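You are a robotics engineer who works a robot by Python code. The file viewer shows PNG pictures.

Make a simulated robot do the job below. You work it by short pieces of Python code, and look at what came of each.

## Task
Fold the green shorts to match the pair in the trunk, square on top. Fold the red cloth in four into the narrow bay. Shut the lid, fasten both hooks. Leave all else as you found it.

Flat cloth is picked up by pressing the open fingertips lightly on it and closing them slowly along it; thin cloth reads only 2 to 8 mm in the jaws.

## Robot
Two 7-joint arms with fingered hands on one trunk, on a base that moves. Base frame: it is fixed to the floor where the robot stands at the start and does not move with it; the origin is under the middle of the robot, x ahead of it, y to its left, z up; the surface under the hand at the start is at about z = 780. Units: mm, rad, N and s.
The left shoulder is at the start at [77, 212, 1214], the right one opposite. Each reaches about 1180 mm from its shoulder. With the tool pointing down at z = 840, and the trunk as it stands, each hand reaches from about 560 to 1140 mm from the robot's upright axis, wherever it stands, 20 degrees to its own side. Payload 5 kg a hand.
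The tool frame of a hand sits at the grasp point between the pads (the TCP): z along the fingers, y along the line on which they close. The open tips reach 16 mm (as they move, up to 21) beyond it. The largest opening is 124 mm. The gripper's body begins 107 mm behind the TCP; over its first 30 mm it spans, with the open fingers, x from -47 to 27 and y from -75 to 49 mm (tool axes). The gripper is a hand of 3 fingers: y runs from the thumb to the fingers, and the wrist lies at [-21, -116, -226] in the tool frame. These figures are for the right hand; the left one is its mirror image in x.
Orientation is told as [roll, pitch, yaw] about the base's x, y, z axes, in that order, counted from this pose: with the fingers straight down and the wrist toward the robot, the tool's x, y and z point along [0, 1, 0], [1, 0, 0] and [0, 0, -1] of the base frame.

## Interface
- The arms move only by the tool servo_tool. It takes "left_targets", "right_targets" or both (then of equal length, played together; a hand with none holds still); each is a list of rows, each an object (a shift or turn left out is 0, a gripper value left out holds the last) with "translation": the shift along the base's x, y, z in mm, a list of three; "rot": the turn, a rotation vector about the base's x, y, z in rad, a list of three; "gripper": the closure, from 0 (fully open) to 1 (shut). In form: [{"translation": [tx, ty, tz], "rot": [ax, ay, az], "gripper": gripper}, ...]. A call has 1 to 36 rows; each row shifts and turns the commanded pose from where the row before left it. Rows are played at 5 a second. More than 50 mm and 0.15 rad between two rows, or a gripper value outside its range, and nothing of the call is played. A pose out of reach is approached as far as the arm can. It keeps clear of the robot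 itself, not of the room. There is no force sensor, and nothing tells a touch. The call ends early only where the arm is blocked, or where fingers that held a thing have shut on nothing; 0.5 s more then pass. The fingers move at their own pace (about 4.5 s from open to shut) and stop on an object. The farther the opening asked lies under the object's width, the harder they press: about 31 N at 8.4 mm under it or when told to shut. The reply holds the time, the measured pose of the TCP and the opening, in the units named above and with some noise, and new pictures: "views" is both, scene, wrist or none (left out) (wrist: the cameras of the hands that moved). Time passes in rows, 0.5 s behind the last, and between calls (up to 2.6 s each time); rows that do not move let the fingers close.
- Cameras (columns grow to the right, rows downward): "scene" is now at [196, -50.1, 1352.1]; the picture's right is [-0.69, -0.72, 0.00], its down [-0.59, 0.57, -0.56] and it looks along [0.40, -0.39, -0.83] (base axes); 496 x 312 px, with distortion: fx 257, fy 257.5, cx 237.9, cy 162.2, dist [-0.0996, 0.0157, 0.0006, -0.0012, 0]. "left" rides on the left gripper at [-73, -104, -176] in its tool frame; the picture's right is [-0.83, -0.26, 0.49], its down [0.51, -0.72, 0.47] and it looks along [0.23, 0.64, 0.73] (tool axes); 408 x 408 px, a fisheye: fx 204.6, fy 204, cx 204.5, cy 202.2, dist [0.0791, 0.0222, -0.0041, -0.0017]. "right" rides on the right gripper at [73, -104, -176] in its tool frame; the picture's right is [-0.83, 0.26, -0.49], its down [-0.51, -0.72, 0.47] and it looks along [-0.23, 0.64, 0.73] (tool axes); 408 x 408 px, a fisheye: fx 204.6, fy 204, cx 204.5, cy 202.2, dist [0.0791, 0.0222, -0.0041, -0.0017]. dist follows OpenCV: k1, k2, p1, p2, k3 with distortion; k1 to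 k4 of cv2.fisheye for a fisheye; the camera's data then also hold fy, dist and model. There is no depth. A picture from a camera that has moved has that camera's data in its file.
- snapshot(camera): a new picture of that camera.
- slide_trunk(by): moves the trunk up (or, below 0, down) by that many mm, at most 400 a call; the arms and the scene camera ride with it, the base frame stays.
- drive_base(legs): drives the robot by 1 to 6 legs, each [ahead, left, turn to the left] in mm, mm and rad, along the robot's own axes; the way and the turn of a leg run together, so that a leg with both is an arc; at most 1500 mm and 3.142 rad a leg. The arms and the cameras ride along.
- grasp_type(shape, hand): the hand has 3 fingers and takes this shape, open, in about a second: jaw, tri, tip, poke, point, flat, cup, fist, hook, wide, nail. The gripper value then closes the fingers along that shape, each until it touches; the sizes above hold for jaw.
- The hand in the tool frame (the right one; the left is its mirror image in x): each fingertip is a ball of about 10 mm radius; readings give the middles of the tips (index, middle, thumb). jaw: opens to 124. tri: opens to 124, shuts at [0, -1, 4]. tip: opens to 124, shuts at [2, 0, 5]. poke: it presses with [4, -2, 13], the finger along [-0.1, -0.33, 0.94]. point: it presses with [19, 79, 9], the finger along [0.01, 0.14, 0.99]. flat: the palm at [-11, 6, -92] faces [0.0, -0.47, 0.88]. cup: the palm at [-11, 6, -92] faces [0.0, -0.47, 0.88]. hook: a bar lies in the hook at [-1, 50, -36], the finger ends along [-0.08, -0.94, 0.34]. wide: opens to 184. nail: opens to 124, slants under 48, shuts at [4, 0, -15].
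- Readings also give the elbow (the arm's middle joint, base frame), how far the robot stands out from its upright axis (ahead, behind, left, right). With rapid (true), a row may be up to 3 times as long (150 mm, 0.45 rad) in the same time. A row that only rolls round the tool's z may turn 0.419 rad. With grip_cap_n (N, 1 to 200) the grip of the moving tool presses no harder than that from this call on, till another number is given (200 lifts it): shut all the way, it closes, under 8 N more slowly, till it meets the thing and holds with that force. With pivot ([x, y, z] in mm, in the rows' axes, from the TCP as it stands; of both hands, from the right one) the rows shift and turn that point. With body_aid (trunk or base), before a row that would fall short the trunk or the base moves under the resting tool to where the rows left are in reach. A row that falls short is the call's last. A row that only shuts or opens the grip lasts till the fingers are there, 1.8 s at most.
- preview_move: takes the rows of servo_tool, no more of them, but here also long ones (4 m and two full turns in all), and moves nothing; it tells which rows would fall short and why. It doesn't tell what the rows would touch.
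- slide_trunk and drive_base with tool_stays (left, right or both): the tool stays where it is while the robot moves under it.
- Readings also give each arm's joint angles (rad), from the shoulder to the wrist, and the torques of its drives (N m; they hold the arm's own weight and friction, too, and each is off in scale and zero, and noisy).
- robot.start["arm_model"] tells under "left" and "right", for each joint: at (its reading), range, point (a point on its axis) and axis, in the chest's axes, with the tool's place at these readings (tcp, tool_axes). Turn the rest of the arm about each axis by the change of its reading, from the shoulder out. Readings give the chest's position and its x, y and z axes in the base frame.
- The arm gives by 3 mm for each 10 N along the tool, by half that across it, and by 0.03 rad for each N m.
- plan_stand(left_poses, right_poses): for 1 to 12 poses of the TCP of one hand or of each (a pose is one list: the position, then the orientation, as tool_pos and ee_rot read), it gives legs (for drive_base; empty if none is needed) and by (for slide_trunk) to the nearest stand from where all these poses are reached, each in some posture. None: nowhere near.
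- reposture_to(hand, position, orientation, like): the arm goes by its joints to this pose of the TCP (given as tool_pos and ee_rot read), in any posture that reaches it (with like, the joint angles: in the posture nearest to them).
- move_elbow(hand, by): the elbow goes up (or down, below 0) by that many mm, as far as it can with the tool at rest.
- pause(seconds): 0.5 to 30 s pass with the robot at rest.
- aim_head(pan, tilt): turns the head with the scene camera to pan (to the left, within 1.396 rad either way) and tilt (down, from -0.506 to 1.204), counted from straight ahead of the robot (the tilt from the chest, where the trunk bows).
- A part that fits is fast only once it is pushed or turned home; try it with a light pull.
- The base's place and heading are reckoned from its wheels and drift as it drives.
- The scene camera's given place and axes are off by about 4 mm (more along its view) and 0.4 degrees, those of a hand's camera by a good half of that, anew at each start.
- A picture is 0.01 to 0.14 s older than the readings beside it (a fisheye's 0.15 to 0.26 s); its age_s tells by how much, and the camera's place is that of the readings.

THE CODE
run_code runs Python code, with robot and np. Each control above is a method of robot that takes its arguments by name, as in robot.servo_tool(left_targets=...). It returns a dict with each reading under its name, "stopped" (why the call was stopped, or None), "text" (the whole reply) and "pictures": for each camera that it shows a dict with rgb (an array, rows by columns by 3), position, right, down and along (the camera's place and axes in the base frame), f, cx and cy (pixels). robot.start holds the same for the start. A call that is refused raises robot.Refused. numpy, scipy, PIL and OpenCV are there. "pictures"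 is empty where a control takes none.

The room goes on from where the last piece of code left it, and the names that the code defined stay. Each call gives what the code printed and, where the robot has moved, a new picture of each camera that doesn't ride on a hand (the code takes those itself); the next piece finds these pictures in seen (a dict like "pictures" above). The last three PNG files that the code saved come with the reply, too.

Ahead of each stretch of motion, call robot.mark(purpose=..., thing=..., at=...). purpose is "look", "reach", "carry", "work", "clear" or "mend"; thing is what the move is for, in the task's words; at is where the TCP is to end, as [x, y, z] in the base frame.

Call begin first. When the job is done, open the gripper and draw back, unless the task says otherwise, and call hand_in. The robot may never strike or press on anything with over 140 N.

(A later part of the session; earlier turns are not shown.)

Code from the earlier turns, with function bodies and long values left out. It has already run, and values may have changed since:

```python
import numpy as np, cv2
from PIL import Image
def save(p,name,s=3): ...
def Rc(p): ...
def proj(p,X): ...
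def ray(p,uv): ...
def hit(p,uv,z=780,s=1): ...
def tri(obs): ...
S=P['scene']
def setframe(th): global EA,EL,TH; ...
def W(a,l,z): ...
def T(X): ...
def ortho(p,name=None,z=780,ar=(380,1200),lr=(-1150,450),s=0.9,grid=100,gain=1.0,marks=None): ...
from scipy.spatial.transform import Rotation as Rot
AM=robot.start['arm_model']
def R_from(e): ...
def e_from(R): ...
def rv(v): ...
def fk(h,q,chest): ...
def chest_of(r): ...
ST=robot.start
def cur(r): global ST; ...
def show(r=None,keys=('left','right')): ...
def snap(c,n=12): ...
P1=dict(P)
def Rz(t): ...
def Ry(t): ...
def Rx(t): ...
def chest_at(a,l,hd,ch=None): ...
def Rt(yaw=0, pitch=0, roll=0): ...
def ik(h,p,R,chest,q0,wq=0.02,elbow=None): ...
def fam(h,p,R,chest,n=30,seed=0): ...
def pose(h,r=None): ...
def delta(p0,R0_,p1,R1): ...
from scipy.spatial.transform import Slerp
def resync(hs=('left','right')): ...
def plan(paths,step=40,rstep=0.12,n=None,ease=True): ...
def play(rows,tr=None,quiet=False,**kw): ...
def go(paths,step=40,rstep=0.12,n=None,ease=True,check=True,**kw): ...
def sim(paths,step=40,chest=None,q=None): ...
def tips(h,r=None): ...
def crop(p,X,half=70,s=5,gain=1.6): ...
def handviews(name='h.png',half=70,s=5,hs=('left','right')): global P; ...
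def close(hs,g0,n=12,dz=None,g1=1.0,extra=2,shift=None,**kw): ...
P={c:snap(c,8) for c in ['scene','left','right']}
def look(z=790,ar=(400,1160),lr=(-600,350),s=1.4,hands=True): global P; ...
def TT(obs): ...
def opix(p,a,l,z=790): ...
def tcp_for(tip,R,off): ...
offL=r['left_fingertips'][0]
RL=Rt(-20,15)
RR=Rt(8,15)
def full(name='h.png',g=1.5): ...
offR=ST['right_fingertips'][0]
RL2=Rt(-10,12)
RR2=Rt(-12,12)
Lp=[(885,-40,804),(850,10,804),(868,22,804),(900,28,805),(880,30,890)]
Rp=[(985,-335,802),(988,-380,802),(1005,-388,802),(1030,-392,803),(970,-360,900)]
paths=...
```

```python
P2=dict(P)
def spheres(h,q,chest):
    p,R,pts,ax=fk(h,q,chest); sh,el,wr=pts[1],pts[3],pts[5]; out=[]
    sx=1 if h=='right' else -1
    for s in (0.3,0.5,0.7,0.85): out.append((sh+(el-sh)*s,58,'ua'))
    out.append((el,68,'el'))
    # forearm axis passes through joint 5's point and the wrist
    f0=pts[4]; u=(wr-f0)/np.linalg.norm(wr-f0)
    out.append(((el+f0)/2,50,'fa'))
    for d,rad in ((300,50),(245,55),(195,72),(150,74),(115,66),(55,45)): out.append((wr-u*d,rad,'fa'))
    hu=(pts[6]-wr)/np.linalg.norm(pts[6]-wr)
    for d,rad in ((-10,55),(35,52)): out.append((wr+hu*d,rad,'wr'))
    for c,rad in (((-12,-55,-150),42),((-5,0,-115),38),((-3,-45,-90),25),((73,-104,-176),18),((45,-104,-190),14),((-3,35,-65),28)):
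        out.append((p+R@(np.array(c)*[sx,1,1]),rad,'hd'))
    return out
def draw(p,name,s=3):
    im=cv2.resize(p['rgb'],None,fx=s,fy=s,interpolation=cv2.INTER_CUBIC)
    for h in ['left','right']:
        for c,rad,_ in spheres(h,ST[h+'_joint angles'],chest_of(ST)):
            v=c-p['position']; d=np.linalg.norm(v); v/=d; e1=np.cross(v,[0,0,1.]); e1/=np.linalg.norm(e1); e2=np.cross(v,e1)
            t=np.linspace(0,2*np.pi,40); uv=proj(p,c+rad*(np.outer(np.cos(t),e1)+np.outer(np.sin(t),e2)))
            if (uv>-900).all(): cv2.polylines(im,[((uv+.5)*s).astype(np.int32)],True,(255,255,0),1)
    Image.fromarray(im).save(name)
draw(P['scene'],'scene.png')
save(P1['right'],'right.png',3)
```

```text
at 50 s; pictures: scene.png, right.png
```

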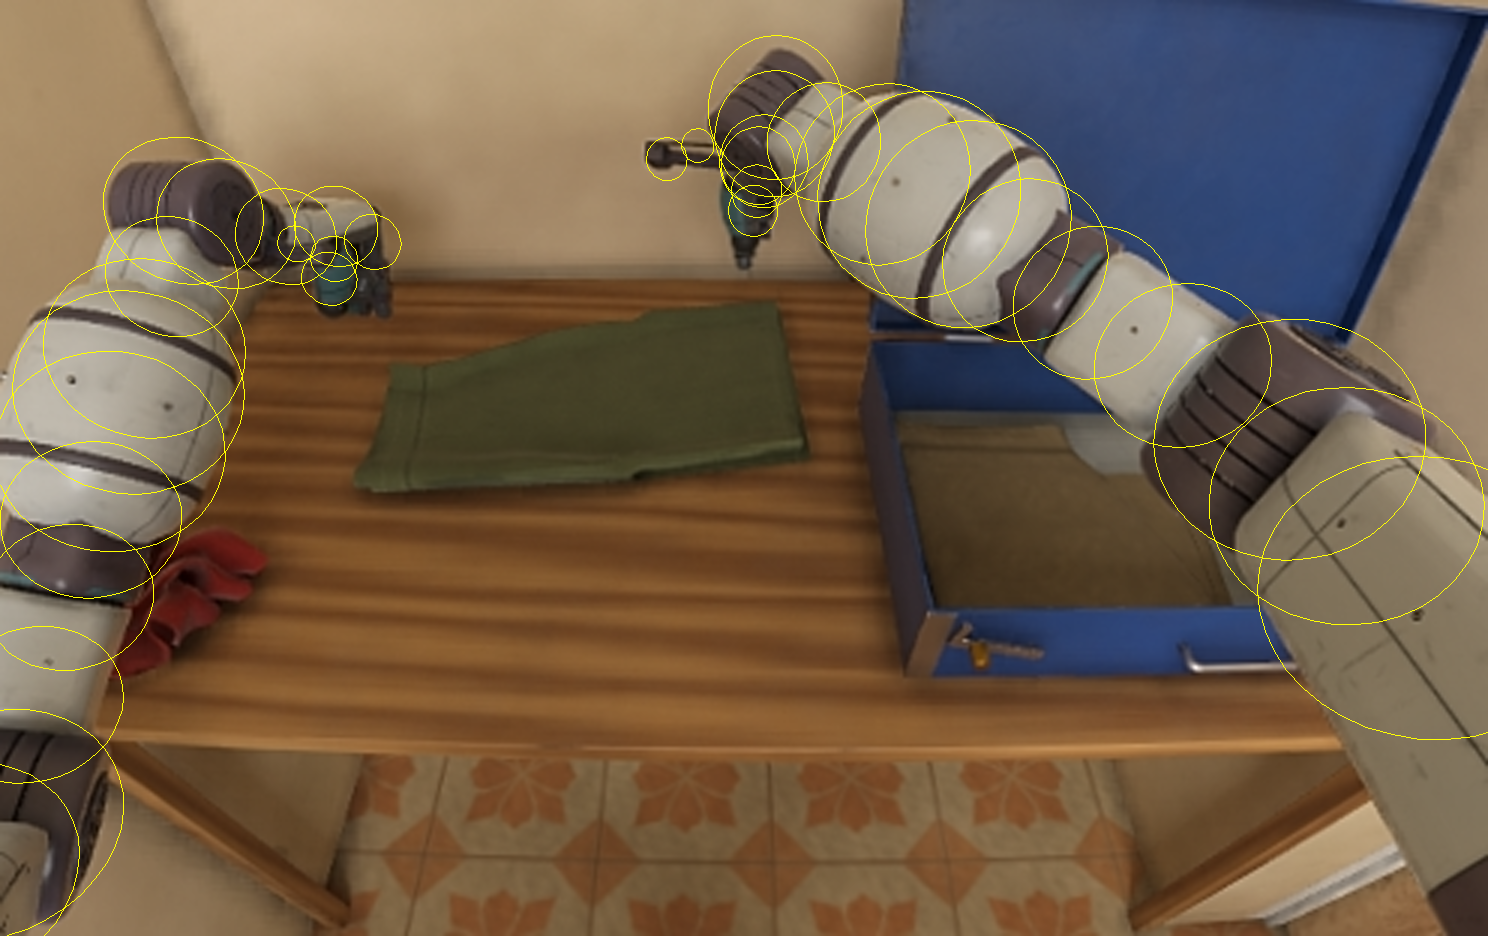

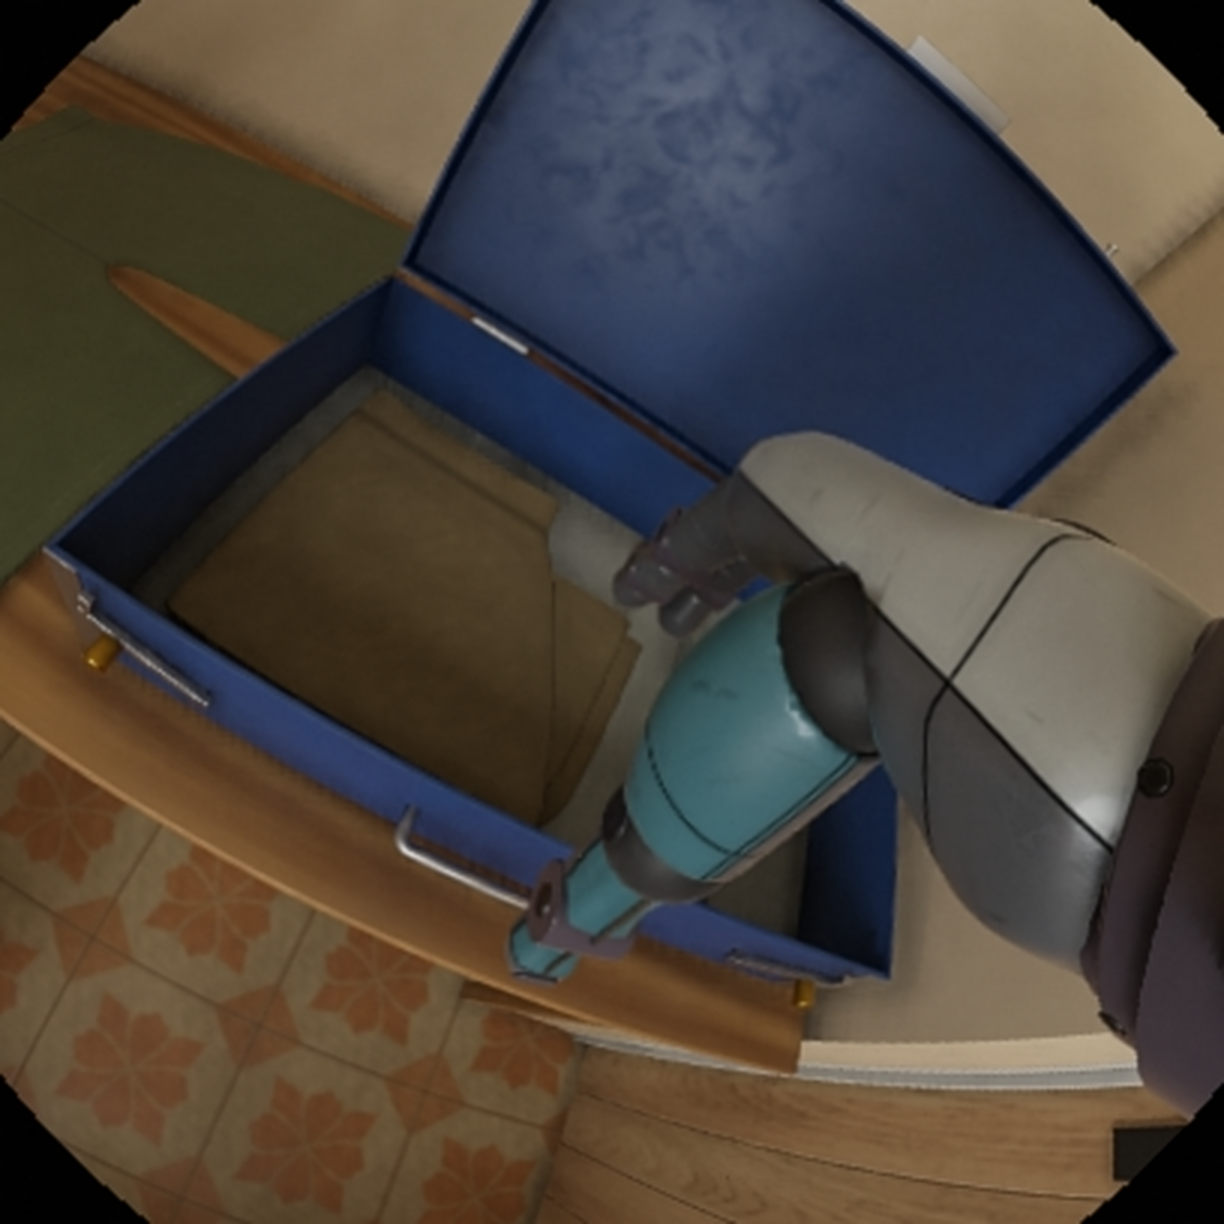

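```python
S1=P1['scene'];R1=P1['right'];S2=P2['scene']
print('lid top right',TT([(R1,(1173,351),3),(S2,(1486,14),3)]))
print('lid bottom left',TT([(R1,(402,266),3),(S2,(871,331),3),(S1,(428,187),3)]))
print('BL top',TT([(R1,(392,277),3),(S2,(872,342),3),(S1,(437,196),3)]))
print('FL top',TT([(R1,(48,549),3),(S2,(930,611),3),(S1,(646,368),3)]))
print('FR top',TT([(R1,(890,976),3),(S1,(1008,131),3)]))
print('BL floor',TT([(R1,(367,365),3),(S2,(895,411),3)]))
print('knob L',TT([(R1,(99,656),3),(S2,(981,656),3),(S1,(701,385),3)]))
print('knob R',TT([(R1,(803,996),3),(S1,(994,180),3)]))
print('pivot L',TT([(R1,(205,702),3),(S2,(1040,654),3),(S1,(736,359),3)]))
print('tan waist corner',TT([(R1,(557,499),3),(S2,(1064,427),3),(S1,(626,183),3)]))
print('tan hem corner',TT([(R1,(629,617),3),(S1,(728,187),3)]))
print('div top back',TT([(S1,(699,92),3),(S,(1261,145),3)]),'div floor',TT([(S1,(697,141),3),(S,(1238,188),3)]))
```

```text
lid top right (array([  894., -1008.,  1217.]), [0.2, 0.2])
lid bottom left (array([ 845., -488.,  893.]), [0.2, 1.8, 1.6])
BL top (array([ 831., -489.,  888.]), [0.4, 2.0, 1.9])
FL top (array([ 503., -488.,  885.]), [1.2, 1.5, 2.1])
FR top (array([  510., -1044.,   875.]), [0.6, 0.6])
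BL floor (array([ 783., -512.,  836.]), [0.4, 0.4])
knob L (array([ 483., -530.,  850.]), [0.6, 0.3, 0.5])
knob R (array([ 486., -992.,  844.]), [0.4, 0.4])
pivot L (array([ 496., -585.,  834.]), [1.3, 1.2, 0.3])
tan waist corner (array([ 787., -700.,  818.]), [0.7, 5.7, 6.0])
tan hem corner (array([ 726., -800.,  804.]), [2.5, 2.5])
div top back (array([ 855., -877.,  840.]), [3.1, 3.1]) div floor (array([ 836., -854.,  790.]), [2.1, 2.1])
at 50 s; pictures: none, as the robot has not moved
```

```python
def boxd(c,lo,hi): return np.linalg.norm(np.maximum(0,np.maximum(np.array(lo)-c,c-np.array(hi))))
LID=np.radians(98.6)
def envd(c,lid=None):
    t=T(c); d={}
    d['lwall']=315-t[1]; d['rwall']=t[1]+1038; d['back']=1110-t[0]
    d['table']=boxd(t,(435,-1040,730),(1110,320,782))
    d['tl']=boxd(t,(500,-490,780),(835,-483,888)); d['tf']=boxd(t,(498,-1015,780),(506,-483,888)); d['tb']=boxd(t,(828,-1015,780),(835,-483,888)); d['tr']=boxd(t,(500,-1017,780),(835,-1010,888))
    ang=LID if lid is None else lid
    v=t-np.array([843,0,888]); u=np.array([-np.cos(ang),0,np.sin(ang)]); n=np.array([np.sin(ang),0,np.cos(ang)])
    d['lid']=boxd(np.array([v@u,t[1],v@n]),(0,-1015,0),(338,-483,25))
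    return d
def clear(qs,chest,lid=None,skip=()):
    sp={h:spheres(h,q,chest) for h,q in qs.items()}; res={}
    for h in sp:
        best=(1e9,None)
        for c,rad,nm in sp[h]:
            for k,v in envd(c,lid).items():
                if k in skip: continue
                if v-rad<best[0]: best=(round(v-rad),nm+'-'+k)
        res[h]=best
    if len(sp)==2:
        A=sp['left'];B=sp['right']
        res['arms']=min((round(np.linalg.norm(a[0]-b[0])-a[1]-b[1]),a[2]+'-'+b[2]) for a in A for b in B)
    return res
def margin(h,q):
    rg=np.array(AM[h]['range']); m=np.minimum(q-rg[:,0],rg[:,1]-q); return round(float(m.min()),2),int(m.argmin())+1
def follow(h,q,p0,Ra,p1,Rb,c0,c1,n=8):
    sl=Slerp([0,1],Rot.from_matrix([Ra,Rb])); sc=Slerp([0,1],Rot.from_matrix([c0[1],c1[1]]))
    for s in np.linspace(0,1,n+1)[1:]:
        q,e,pts=ik(h,p0+(p1-p0)*s,sl(s).as_matrix(),(c0[0]+(c1[0]-c0[0])*s,sc(s).as_matrix()),q)
    return q,e,pts
CH0=(np.array([60.,0,1223.2]),Ry(0.508))
c0=chest_of(ST)
for stand in [(-44,-326,0),(80,-330,0),(80,-450,15),(100,-520,30),(100,-400,30)]:
  for yaw,rl,rr in [(90,0,0),(75,0,0),(75,-10,-5)]:
    c1=chest_at(*stand); qs={}; info=[]
    for h,p,R in [('left',W(765,-223,803),Rt(yaw,0,rl)),('right',W(960,-208,803),Rt(yaw,0,rr))]:
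        q,e,pts=follow(h,np.array(ST[h+'_joint angles']),*pose(h),p,R,c0,c1); qs[h]=q; info.append((round(e),margin(h,q),T(pts[3]).round()))
    print(stand,yaw,rl,rr,info,clear(qs,c1))
```

```text
(-44, -326, 0) 90 0 0 [(0, (0.02, 6), array([ 332., -278.,  876.])), (72, (0.12, 4), array([ 492., -433., 1121.]))] {'left': (58, 'hd-table'), 'right': (62, 'fa-lid'), 'arms': (-76, 'wr-fa')}
(-44, -326, 0) 75 0 0 [(0, (0.03, 6), array([ 326., -217.,  847.])), (40, (0.12, 4), array([ 491., -430., 1119.]))] {'left': (43, 'fa-table'), 'right': (63, 'hd-table'), 'arms': (-63, 'wr-fa')}
(-44, -326, 0) 75 -10 -5 [(0, (0.07, 6), array([ 309., -170.,  825.])), (22, (0.12, 4), array([ 490., -426., 1118.]))] {'left': (35, 'fa-table'), 'right': (61, 'hd-table'), 'arms': (-39, 'wr-fa')}
(80, -330, 0) 90 0 0 [(12, (0.0, 2), array([ 349., -309.,  817.])), (0, (0.53, 2), array([ 613., -567., 1066.]))] {'left': (11, 'fa-table'), 'right': (-17, 'fa-lid'), 'arms': (7, 'wr-fa')}
(80, -330, 0) 75 0 0 [(0, (0.01, 6), array([ 342., -268.,  797.])), (0, (0.59, 2), array([ 604., -600., 1047.]))] {'left': (0, 'fa-table'), 'right': (-13, 'fa-lid'), 'arms': (11, 'hd-fa')}
(80, -330, 0) 75 -10 -5 [(0, (0.04, 6), array([ 324., -217.,  774.])), (0, (0.63, 2), array([ 601., -615., 1046.]))] {'left': (3, 'fa-table'), 'right': (-8, 'fa-lid'), 'arms': (22, 'hd-fa')}
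(80, -450, 15) 90 0 0 [(0, (0.0, 6), array([ 352., -336.,  821.])), (0, (0.72, 2), array([ 664., -632., 1061.]))] {'left': (14, 'fa-table'), 'right': (-53, 'fa-lid'), 'arms': (15, 'hd-hd')}
(80, -450, 15) 75 0 0 [(0, (0.0, 6), array([ 340., -265.,  800.])), (0, (0.77, 2), array([ 658., -658., 1045.]))] {'left': (3, 'fa-table'), 'right': (-41, 'fa-lid'), 'arms': (32, 'hd-fa')}
(80, -450, 15) 75 -10 -5 [(0, (0.02, 6), array([ 321., -194.,  789.])), (0, (0.79, 2), array([ 658., -668., 1046.]))] {'left': (10, 'fa-table'), 'right': (-32, 'fa-lid'), 'arms': (44, 'hd-fa')}
(100, -520, 30) 90 0 0 [(0, (0.0, 6), array([ 427.,  -30., 1056.])), (0, (1.02, 2), array([ 731., -686., 1071.]))] {'left': (58, 'hd-table'), 'right': (-72, 'fa-lid'), 'arms': (15, 'hd-hd')}
(100, -520, 30) 75 0 0 [(0, (0.01, 6), array([391., -29., 992.])), (0, (1.05, 2), array([ 725., -705., 1058.]))] {'left': (58, 'hd-table'), 'right': (-71, 'fa-lid'), 'arms': (39, 'hd-hd')}
(100, -520, 30) 75 -10 -5 [(0, (0.03, 6), array([ 322., -113.,  856.])), (0, (1.06, 2), array([ 724., -711., 1058.]))] {'left': (54, 'fa-table'), 'right': (-60, 'fa-lid'), 'arms': (51, 'hd-hd')}
(100, -400, 30) 90 0 0 [(0, (0.01, 6), array([ 483.,   14., 1089.])), (0, (1.04, 6), array([ 713., -673., 1072.]))] {'left': (58, 'hd-table'), 'right': (-72, 'fa-lid'), 'arms': (15, 'hd-hd')}
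(100, -400, 30) 75 0 0 [(0, (0.0, 6), array([ 457.,   31., 1040.])), (0, (1.06, 4), array([ 703., -692., 1061.]))] {'left': (58, 'hd-table'), 'right': (-61, 'fa-lid'), 'arms': (39, 'hd-hd')}
(100, -400, 30) 75 -10 -5 [(0, (0.0, 6), array([418.,  37., 975.])), (0, (1.0, 4), array([ 701., -697., 1059.]))] {'left': (56, 'hd-table'), 'right': (-50, 'fa-lid'), 'arms': (51, 'hd-hd')}
at 50 s; pictures: none, as the robot has not moved
```

```python
def piece(pt,da,dl,psi,c=(810,15)):
    v=np.array(pt[:2])-c; s,co=np.sin(np.radians(psi)),np.cos(np.radians(psi))
    return np.array([c[0]+da+co*v[0]-s*v[1],c[1]+dl+s*v[0]+co*v[1]])
for da,dl,psi in [(0,180,-4),(80,170,-15),(120,150,-22)]:
  for stand in [(60,-330,0),(100,-400,15),(100,-450,25)]:
    yaw=94+psi-10
    c1=chest_at(*stand); qs={}; info=[]
    pl=piece((765,-223),da,dl,psi); pr=piece((960,-208),da,dl,psi)
    for h,p,R in [('left',W(*pl,803),Rt(yaw,0,-4)),('right',W(*pr,803),Rt(yaw,0,0))]:
        q,e,pts=follow(h,np.array(ST[h+'_joint angles']),*pose(h),p,R,c0,c1,6); qs[h]=q; info.append((round(e),q.round(1),T(pts[3]).round()))
    print((da,dl,psi),pl.round(),pr.round(),stand,clear(qs,c1,skip=()));print('     ',info)
```

```text
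(0, 180, -4) [749. -39.] [944. -38.] (60, -330, 0) {'left': (2, 'fa-table'), 'right': (58, 'hd-table'), 'arms': (31, 'hd-fa')}
      [(0, array([ 0.8, -0.2,  0.1,  1.9, -0.9, -1.8,  0.9]), array([ 328., -218.,  785.])), (0, array([ 1.8, -0.2, -1.5,  0.4,  1.8, -1. , -0.9]), array([ 582., -398., 1104.]))]
(0, 180, -4) [749. -39.] [944. -38.] (100, -400, 15) {'left': (2, 'fa-table'), 'right': (58, 'hd-table'), 'arms': (33, 'hd-hd')}
      [(0, array([ 0.9, -0.1, -0.2,  1.9, -0.7, -1.9,  1. ]), array([ 325., -165.,  780.])), (0, array([ 1.7,  0.2, -1.3,  0.9,  1.4, -1. , -0.5]), array([ 676., -507., 1057.]))]
(0, 180, -4) [749. -39.] [944. -38.] (100, -450, 25) {'left': (27, 'fa-table'), 'right': (40, 'fa-lid'), 'arms': (33, 'hd-hd')}
      [(0, array([ 1. ,  0.1, -0.5,  1.8, -0.4, -2. ,  1.2]), array([ 308., -105.,  809.])), (0, array([ 1.7,  0.3, -1.2,  1. ,  1.4, -0.9, -0.4]), array([ 705., -527., 1054.]))]
(80, 170, -15) [785. -33.] [977. -69.] (60, -330, 0) {'left': (-9, 'fa-table'), 'right': (58, 'hd-table'), 'arms': (33, 'hd-hd')}
      [(0, array([ 0.9, -0.1,  0.1,  1.9, -0.7, -1.8,  0.9]), array([ 342., -172.,  783.])), (0, array([ 1.8, -0.2, -1.4,  0.5,  1.7, -0.9, -0.7]), array([ 588., -421., 1102.]))]
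(80, 170, -15) [785. -33.] [977. -69.] (100, -400, 15) {'left': (4, 'fa-table'), 'right': (44, 'fa-lid'), 'arms': (33, 'hd-hd')}
      [(0, array([ 1. ,  0.1, -0.3,  1.8, -0.4, -1.9,  1.1]), array([334., -69., 798.])), (0, array([ 1.7,  0.2, -1.3,  1. ,  1.3, -0.9, -0.3]), array([ 678., -529., 1052.]))]
(80, 170, -15) [785. -33.] [977. -69.] (100, -450, 25) {'left': (53, 'fa-table'), 'right': (19, 'fa-lid'), 'arms': (33, 'hd-hd')}
      [(0, array([ 1.1,  0.2, -0.7,  1.7, -0.1, -1.9,  1.3]), array([317., -13., 854.])), (0, array([ 1.7,  0.4, -1.2,  1. ,  1.3, -0.9, -0.2]), array([ 708., -552., 1054.]))]
(120, 150, -22) [799. -39.] [986. -98.] (60, -330, 0) {'left': (-12, 'fa-table'), 'right': (58, 'hd-table'), 'arms': (33, 'hd-hd')}
      [(0, array([ 0.9, -0.1,  0. ,  1.9, -0.6, -1.8,  0.8]), array([ 344., -144.,  781.])), (0, array([ 1.8, -0.1, -1.4,  0.6,  1.6, -0.9, -0.5]), array([ 595., -468., 1090.]))]
(120, 150, -22) [799. -39.] [986. -98.] (100, -400, 15) {'left': (19, 'fa-table'), 'right': (30, 'fa-lid'), 'arms': (33, 'hd-hd')}
      [(0, array([ 1. ,  0.3, -0.5,  1.8, -0.2, -1.9,  1.2]), array([337.,  -9., 819.])), (0, array([ 1.7,  0.3, -1.2,  1. ,  1.2, -0.9, -0.1]), array([ 678., -559., 1044.]))]
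(120, 150, -22) [799. -39.] [986. -98.] (100, -450, 25) {'left': (58, 'hd-table'), 'right': (9, 'fa-lid'), 'arms': (33, 'hd-hd')}
      [(0, array([ 1.2,  0.3, -0.7,  1.7,  0. , -1.8,  1.3]), array([320.,  10., 870.])), (0, array([ 1.7,  0.4, -1.2,  1.1,  1.2, -0.9, -0. ]), array([ 710., -582., 1049.]))]
at 50 s; pictures: none, as the robot has not moved
```

```python
def rot2(v,deg):
    s,c=np.sin(np.radians(deg)),np.cos(np.radians(deg)); v=np.array(v,float); return np.array([c*v[0]-s*v[1],s*v[0]+c*v[1]])
def sim(paths,step=40,chest=None,q=None,every=2,lid=None,pv=True,skip=()):
    rows,tr=plan(paths,step); chest=chest or chest_of(ST)
    qs={h:np.array(q[h] if q else ST[h+'_joint angles']) for h in ['left','right']}
    N=len(next(iter(tr.values())))
    for i in range(N):
        s=''
        for h in tr:
            p,R=tr[h][i]; qs[h],e,pts=ik(h,p,R,chest,qs[h]); s+=f" {h[0]} {T(p).round().astype(int)} e{e:.0f} m{margin(h,qs[h])} el{T(pts[3]).round().astype(int)}"
        if i%every==every-1 or i==N-1: print(i,s,list(clear(qs,chest,lid,skip).values()))
    if pv: print(robot.preview_move(**{h+'_targets':v[:36] for h,v in rows.items()})['text'].split('\n')[0:3])
    return qs
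Lp0=np.array([878,32.]); Rp0=np.array([812,-385.])
def turn_wp(f,zl,zr):
    Lp=np.array([878+122*f,32-52*f**2+8*np.sin(np.pi*f)]); Rp=Lp+rot2(Rp0-Lp0,-65*f)
    RL=Rt(5-45*f,8); RR=Rt(10-20*f,5)
    return (tcp_for((*Lp,zl),RL,offL),RL,None),(tcp_for((*Rp,zr),RR,offR),RR,None)
wps=[turn_wp(0,830,830)]+[turn_wp(f,798,798) for f in np.linspace(0,1,7)]
qs=sim({'left':[w[0] for w in wps],'right':[w[1] for w in wps]})
```

```text
1  l [876  36 888] e0 m(0.78, 6) el[321 114 906] r [ 894 -376  897] e0 m(0.75, 6) el[ 455 -715 1064] [(101, 'el-table'), (62, 'hd-lid'), (247, 'hd-hd')]
3  l [875  36 864] e0 m(0.77, 6) el[318 105 897] r [ 830 -386  869] e0 m(0.78, 6) el[ 423 -765 1046] [(92, 'fa-table'), (60, 'hd-lid'), (255, 'hd-hd')]
5  l [875  37 827] e0 m(0.79, 6) el[313  90 884] r [ 810 -390  827] e0 m(0.86, 4) el[ 405 -781 1028] [(77, 'fa-table'), (60, 'hd-tl'), (265, 'hd-hd')]
7  l [887  39 802] e0 m(0.86, 2) el[316  91 887] r [ 776 -377  802] e0 m(0.79, 4) el[ 395 -783 1011] [(61, 'hd-table'), (55, 'fa-tf'), (272, 'hd-hd')]
9  l [911  39 802] e0 m(0.87, 2) el[338  94 909] r [ 714 -344  802] e0 m(0.64, 4) el[ 391 -775  996] [(61, 'hd-table'), (41, 'fa-tf'), (281, 'fa-hd')]
11  l [934  34 802] e0 m(0.86, 2) el[363  90 934] r [ 664 -302  802] e0 m(0.5, 6) el[ 400 -747  982] [(61, 'hd-table'), (34, 'fa-tf'), (248, 'fa-hd')]
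13  l [957  22 802] e0 m(0.84, 2) el[393  79 965] r [ 624 -249  802] e0 m(0.36, 6) el[ 419 -699  975] [(61, 'hd-table'), (37, 'fa-tf'), (188, 'el-hd')]
15  l [982   4 802] e0 m(0.65, 4) el[ 431   56 1009] r [ 598 -189  802] e0 m(0.25, 6) el[ 446 -636  987] [(61, 'hd-table'), (43, 'el-tf'), (87, 'el-hd')]
17  l [1001  -14  802] e0 m(0.31, 4) el[ 472   16 1074] r [ 591 -140  802] e0 m(0.2, 6) el[ 460 -580  995] [(60, 'hd-back'), (46, 'el-tf'), (38, 'el-hd')]
['every row is in reach', 'left fingertips at the last pose, as now bent (base frame): [[872.0, -487.0, 799.0], [884.0, -468.0, 858.0], [865.0, -477.0, 852.0]]', 'right fingertips at the last pose, as now bent (base frame): [[460.0, -399.0, 798.0], [440.0, -406.0, 858.0], [453.0, -390.0, 851.0]]']
at 50 s; pictures: scene
```

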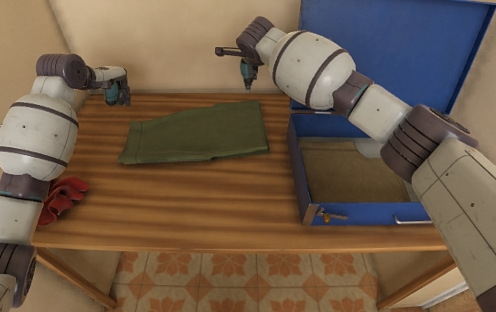

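```python
def turn_wp(f,zl,zr):
    Lp=np.array([878+110*f,32-52*f**2+8*np.sin(np.pi*f)]); Rp=Lp+rot2(Rp0-Lp0,-65*f)
    RL=Rt(5-40*f,10); RR=Rt(10-8*f,5)
    return (tcp_for((*Lp,zl),RL,offL),RL,None),(tcp_for((*Rp,zr),RR,offR),RR,None)
wps=[turn_wp(0,830,830),turn_wp(0,797,797)]
robot.mark(purpose='reach',thing='green shorts',at=list(wps[-1][1][0]))
r=go({'left':[w[0] for w in wps],'right':[w[1] for w in wps]},step=24)
print(tips('left')[0],tips('right')[0])
```

```text
t 52.9 stopped None base [-191.8, -266.9, -0.483] chest [-140.5, -296.8, 1223.3] travel [-409.0, 155.0]
left T [874.   34.7 802. ] rot [0.002, -0.18, -0.407] w 0.0 elbow [299.  85. 869.] q [1.089, 0.447, -0.213, 1.454, 0.346, -1.143, 0.23] tq [37.6, 13.95, 11.35, 15.8, -0.22, 1.18, 0.24]
right T [ 809.4 -390.4  801.2] rot [0.004, -0.092, -0.316] w 0.0 elbow [ 399. -779. 1013.] q [1.548, 0.597, -1.239, 1.632, 0.581, -1.105, 0.913] tq [37.43, 4.46, 21.47, 7.19, -0.83, 0.7, 0.15]
  left meas-cmd [-0.5 -1.9  1.4] [-0.    -0.006 -0.005] tips [[-4.6, 1.0, 3.4], [12.8, -3.4, -55.7], [-8.0, -4.2, -50.2]]
  right meas-cmd [-0.6 -0.7  0.2] [ 0.002 -0.006 -0.001] tips [[4.3, 2.4, 4.2], [-13.4, -4.3, -57.7], [8.0, -3.9, -50.3]]
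[876.   30.2 798.8] [ 811.4 -385.7  797.3]
at 53 s; pictures: scene
```

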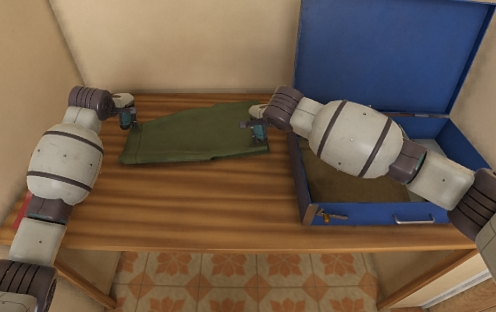

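```python
r=play({h:[{'translation':[0,0,-3]}] for h in ['left','right']})
print(tips('left')[0],tips('right')[0])
look(); full()
```

```text
t 54.3 stopped None base [-191.8, -266.9, -0.483] chest [-140.7, -296.7, 1223.2] travel [-409.0, 155.0]
left T [874.1  34.6 798.8] rot [0.002, -0.18, -0.407] w 0.0 elbow [298.  85. 869.] q [1.087, 0.447, -0.213, 1.449, 0.346, -1.136, 0.23] tq [37.58, 13.66, 10.68, 15.66, -0.09, 1.0, 0.16]
right T [ 809.5 -389.9  799.7] rot [0.005, -0.092, -0.316] w 0.0 elbow [ 399. -778. 1012.] q [1.545, 0.595, -1.237, 1.63, 0.578, -1.103, 0.913] tq [35.45, 4.82, 20.06, 6.9, -0.65, 0.37, -0.01]
  left meas-cmd [-0.4 -2.   1.2] [-0.    -0.006 -0.005] tips [[-3.5, 1.9, 4.1], [12.8, -3.4, -55.7], [-8.0, -4.2, -50.2]]
  right meas-cmd [-0.5 -0.2  1.7] [ 0.003 -0.006 -0.001] tips [[4.7, 1.2, 3.9], [-13.4, -4.3, -57.7], [8.0, -3.9, -50.3]]
[876.9  31.3 795.1] [ 810.2 -385.   796. ]
at 54 s; pictures: scene, o1.png, h.png
```

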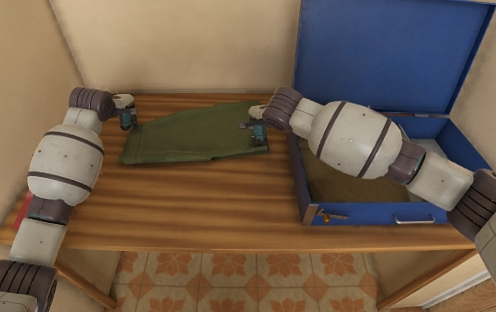

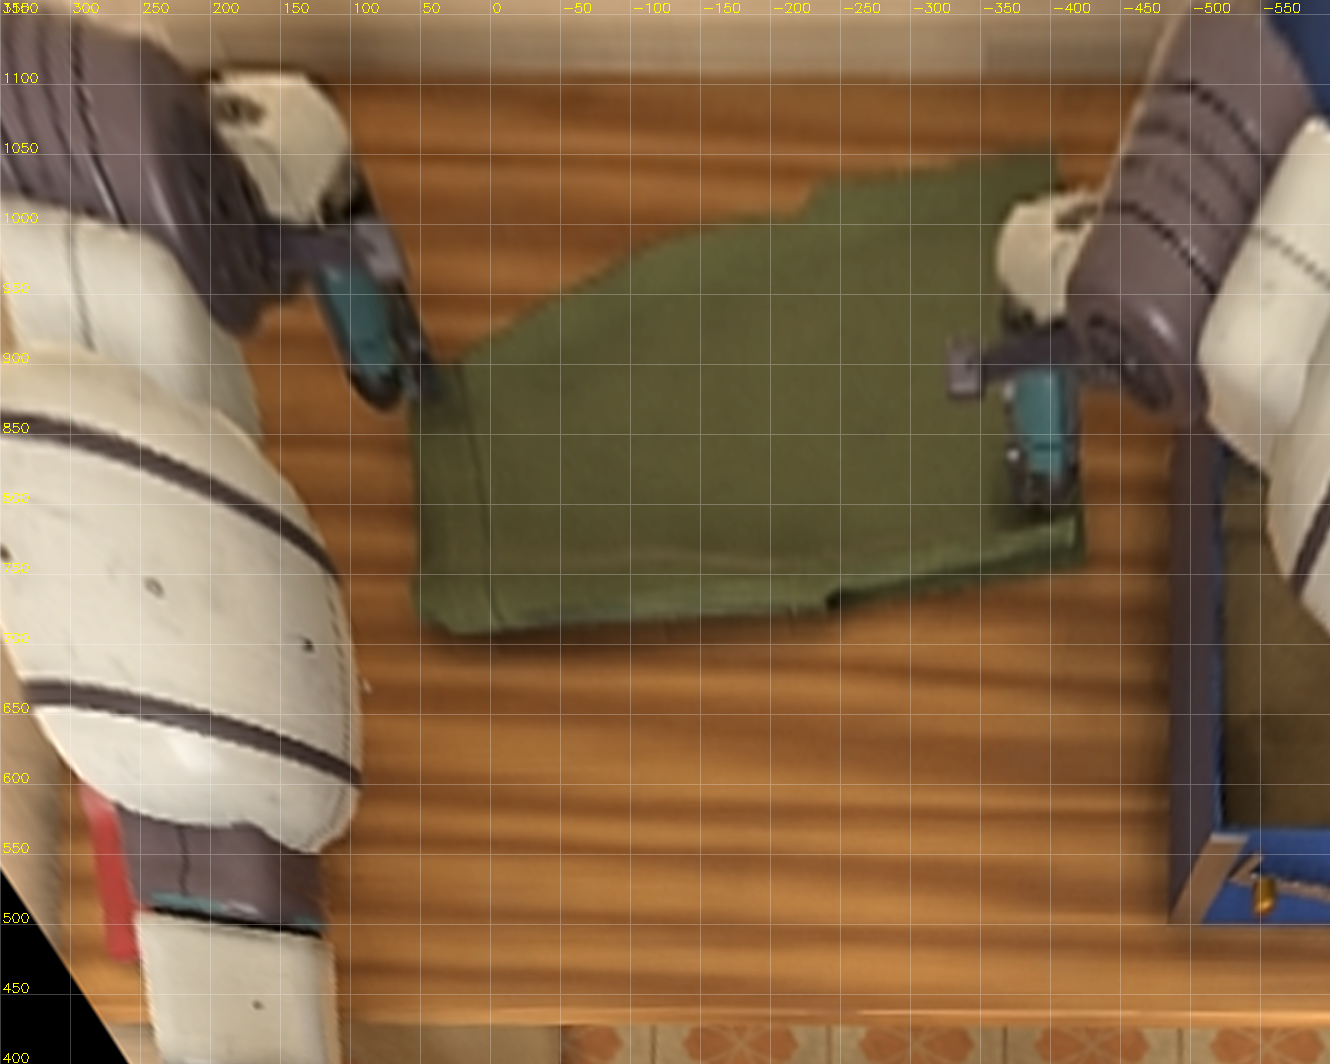

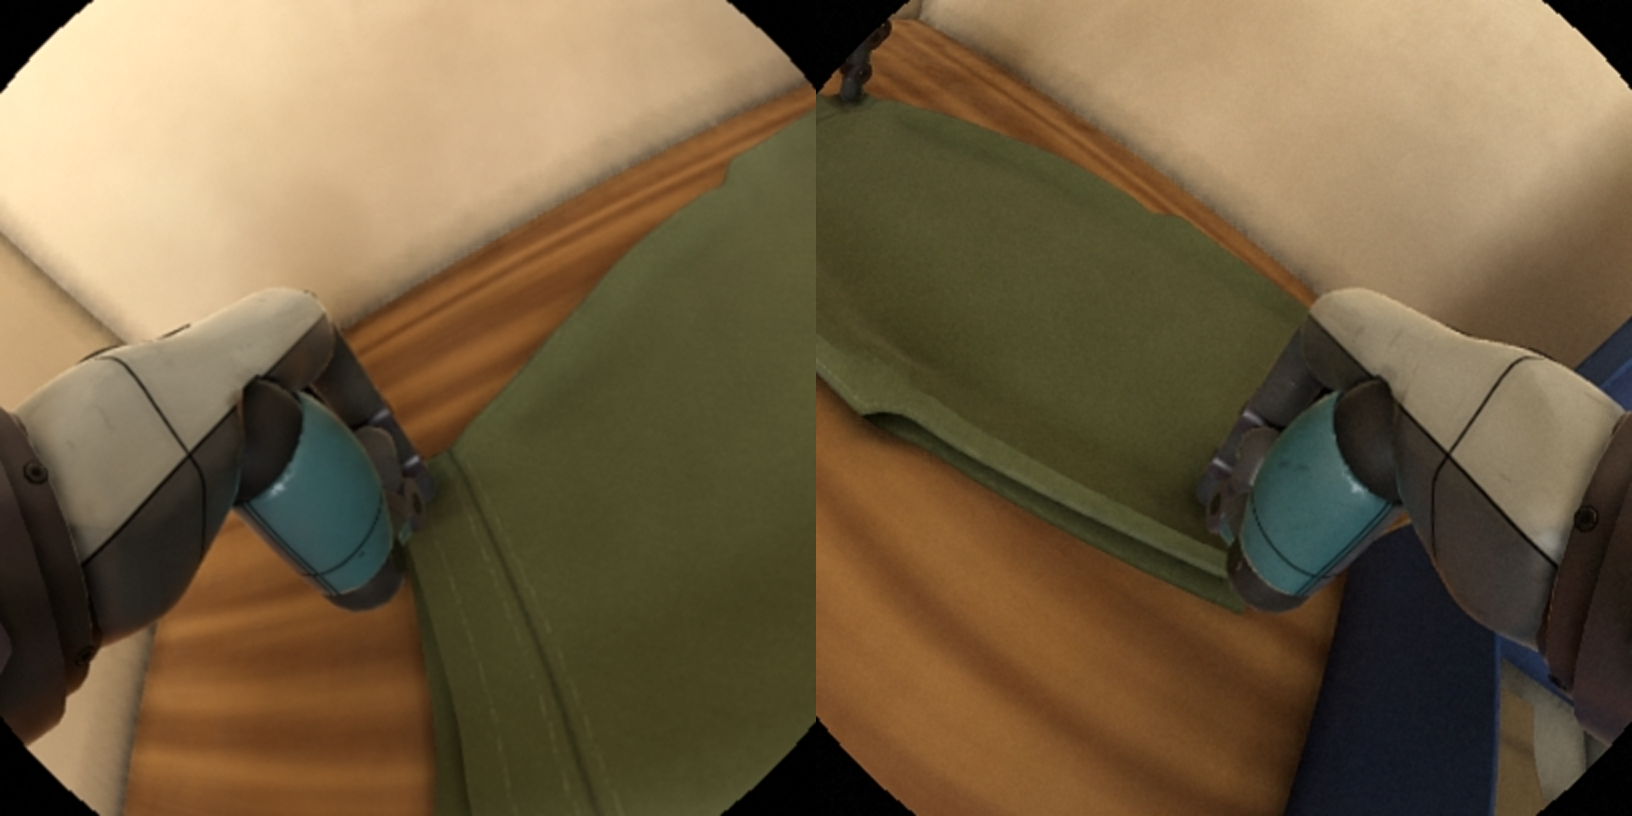

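```python
robot.mark(purpose='work',thing='green shorts',at=list(turn_wp(1,791,794)[1][0]))
r=play({'left':[{'translation':[0,0,-3]}]})
wps=[turn_wp(f,791,794) for f in (0.05,0.12)]
r=go({'left':[w[0] for w in wps],'right':[w[1] for w in wps]},step=12)
look(); full()
```

```text
t 54.9 stopped None base [-191.8, -266.9, -0.483] chest [-141.0, -296.6, 1223.3] travel [-409.0, 155.0]
left T [873.8  34.6 797.4] rot [0.002, -0.18, -0.407] w 0.0 elbow [297.  84. 868.] q [1.086, 0.445, -0.213, 1.447, 0.344, -1.133, 0.23] tq [35.26, 14.43, 10.61, 14.57, -0.14, 0.74, 0.16]
  left meas-cmd [-0.7 -2.   2.8] [-0.    -0.006 -0.005] tips [[-3.5, 1.9, 4.1], [12.8, -3.4, -55.7], [-8.0, -4.2, -50.2]]
t 56.4 stopped None base [-191.8, -266.9, -0.483] chest [-141.2, -296.4, 1223.3] travel [-409.0, 155.0]
left T [887.4  37.  796.8] rot [0.0, -0.176, -0.484] w 0.0 elbow [308.  89. 879.] q [1.121, 0.456, -0.225, 1.382, 0.435, -1.096, 0.127] tq [35.69, 14.88, 10.91, 14.27, -0.2, 0.81, 0.17]
right T [ 766.9 -375.   799.9] rot [0.002, -0.091, -0.333] w 0.0 elbow [ 389. -785. 1005.] q [1.518, 0.613, -1.248, 1.747, 0.522, -1.183, 1.002] tq [32.14, 4.71, 18.52, 8.06, -0.48, 0.22, 0.01]
  left meas-cmd [-0.7 -2.   2.2] [-0.001 -0.001  0.001] tips [[-3.9, 1.5, 4.8], [12.8, -3.4, -55.7], [-8.0, -4.2, -50.2]]
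  right meas-cmd [-0.2 -0.4  1.9] [ 0.001 -0.004 -0.002] tips [[4.1, 0.2, 4.1], [-13.4, -4.3, -57.7], [8.0, -3.9, -50.3]]
at 56 s; pictures: scene, o1.png, h.png
```

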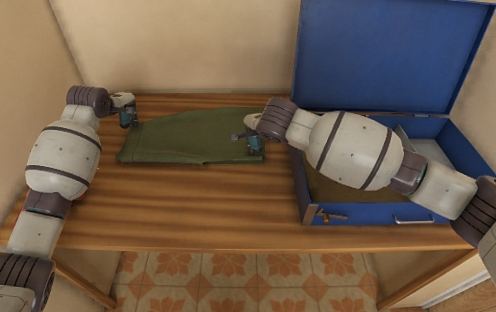

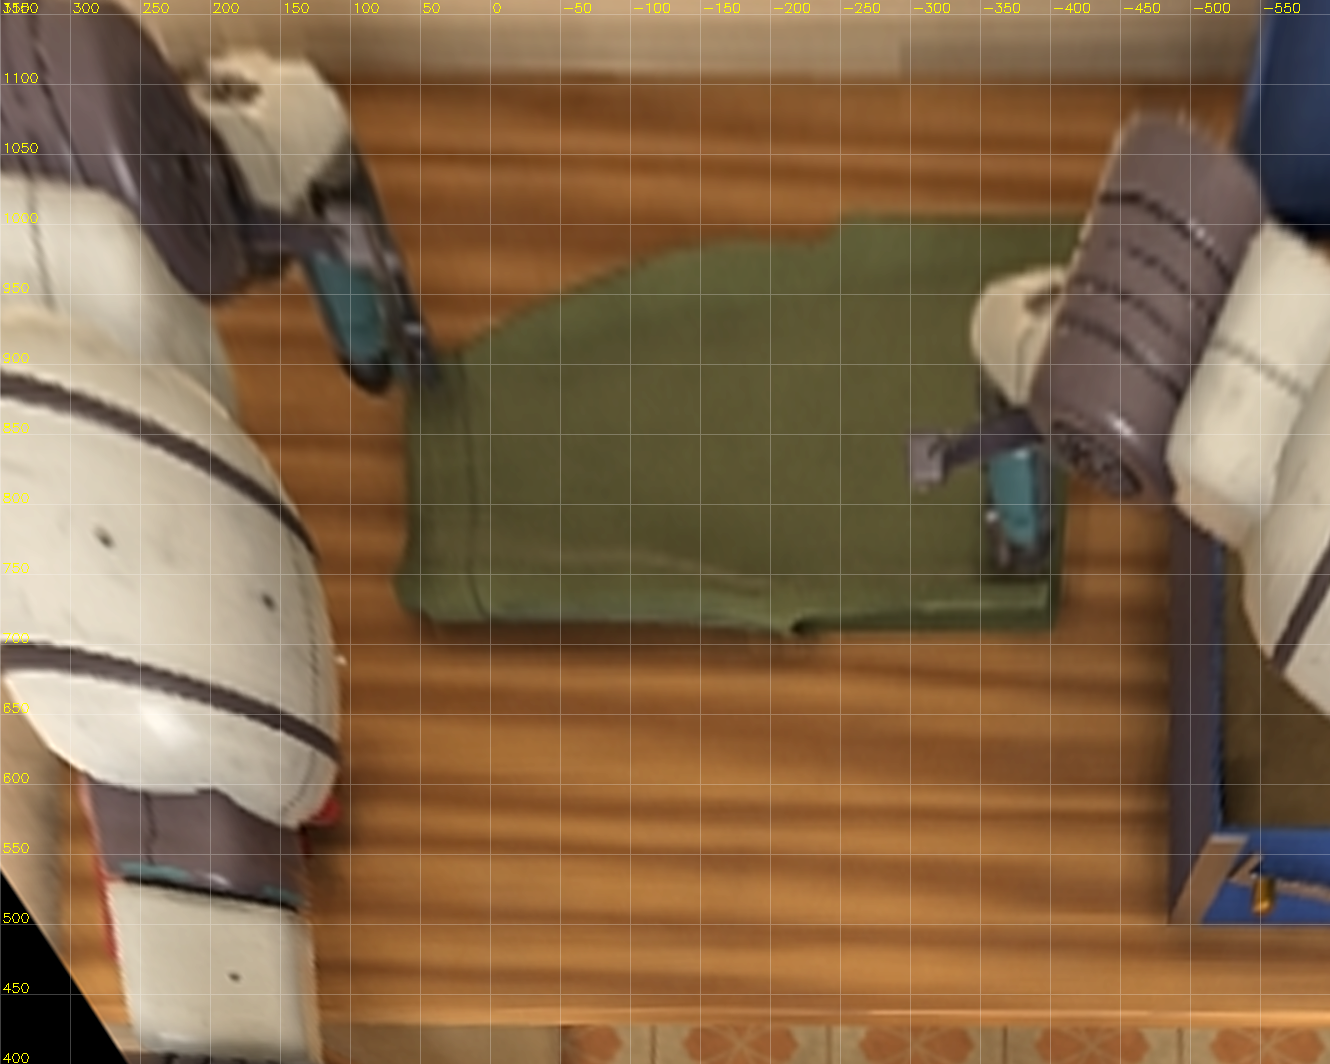

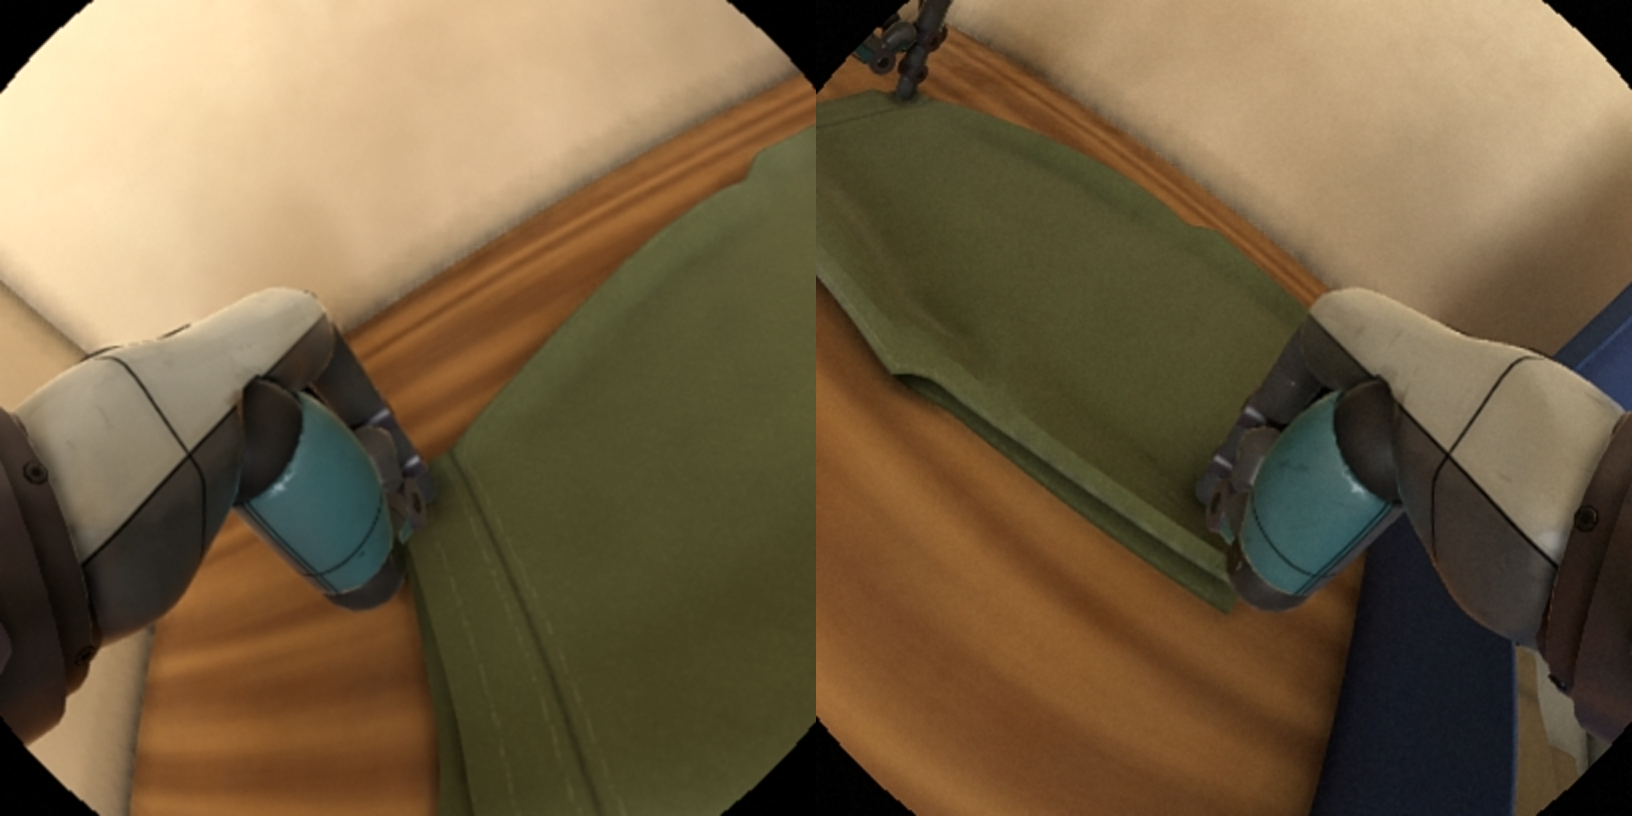

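```python
wps=[turn_wp(f,791,794) for f in np.linspace(0.2,1,7)]
r=go({'left':[w[0] for w in wps],'right':[w[1] for w in wps]},step=18)
if r['stopped']: resync()
look(); full()
```

```text
t 61.0 stopped None base [-191.8, -266.9, -0.483] chest [-140.5, -296.6, 1224.1] travel [-409.0, 155.0]
left T [988.3 -16.2 795.4] rot [0.0, -0.176, -1.103] w 0.0 elbow [ 436.   32. 1003.] q [1.522, 0.332, -0.298, 0.648, 1.019, -1.033, -0.86] tq [48.82, 9.52, 7.96, 16.21, 1.08, 0.69, 0.29]
right T [ 579.2 -141.6  798.6] rot [0.002, -0.091, -0.454] w 0.0 elbow [ 417. -603.  932.] q [1.426, 0.209, -1.377, 1.913, 0.227, -1.717, 1.393] tq [28.86, -5.54, 18.27, 10.2, -1.2, 0.45, 0.05]
  left meas-cmd [ 0.  -2.   0.8] [-0.001 -0.001 -0.003] tips [[-3.9, 1.5, 4.8], [12.8, -3.4, -55.7], [-8.0, -4.2, -50.2]]
  right meas-cmd [-0.4 -0.8  0.6] [ 0.    -0.004 -0.   ] tips [[5.0, 1.2, 3.6], [-13.4, -4.3, -57.7], [8.0, -3.9, -50.3]]
at 61 s; pictures: scene, o1.png, h.png
```

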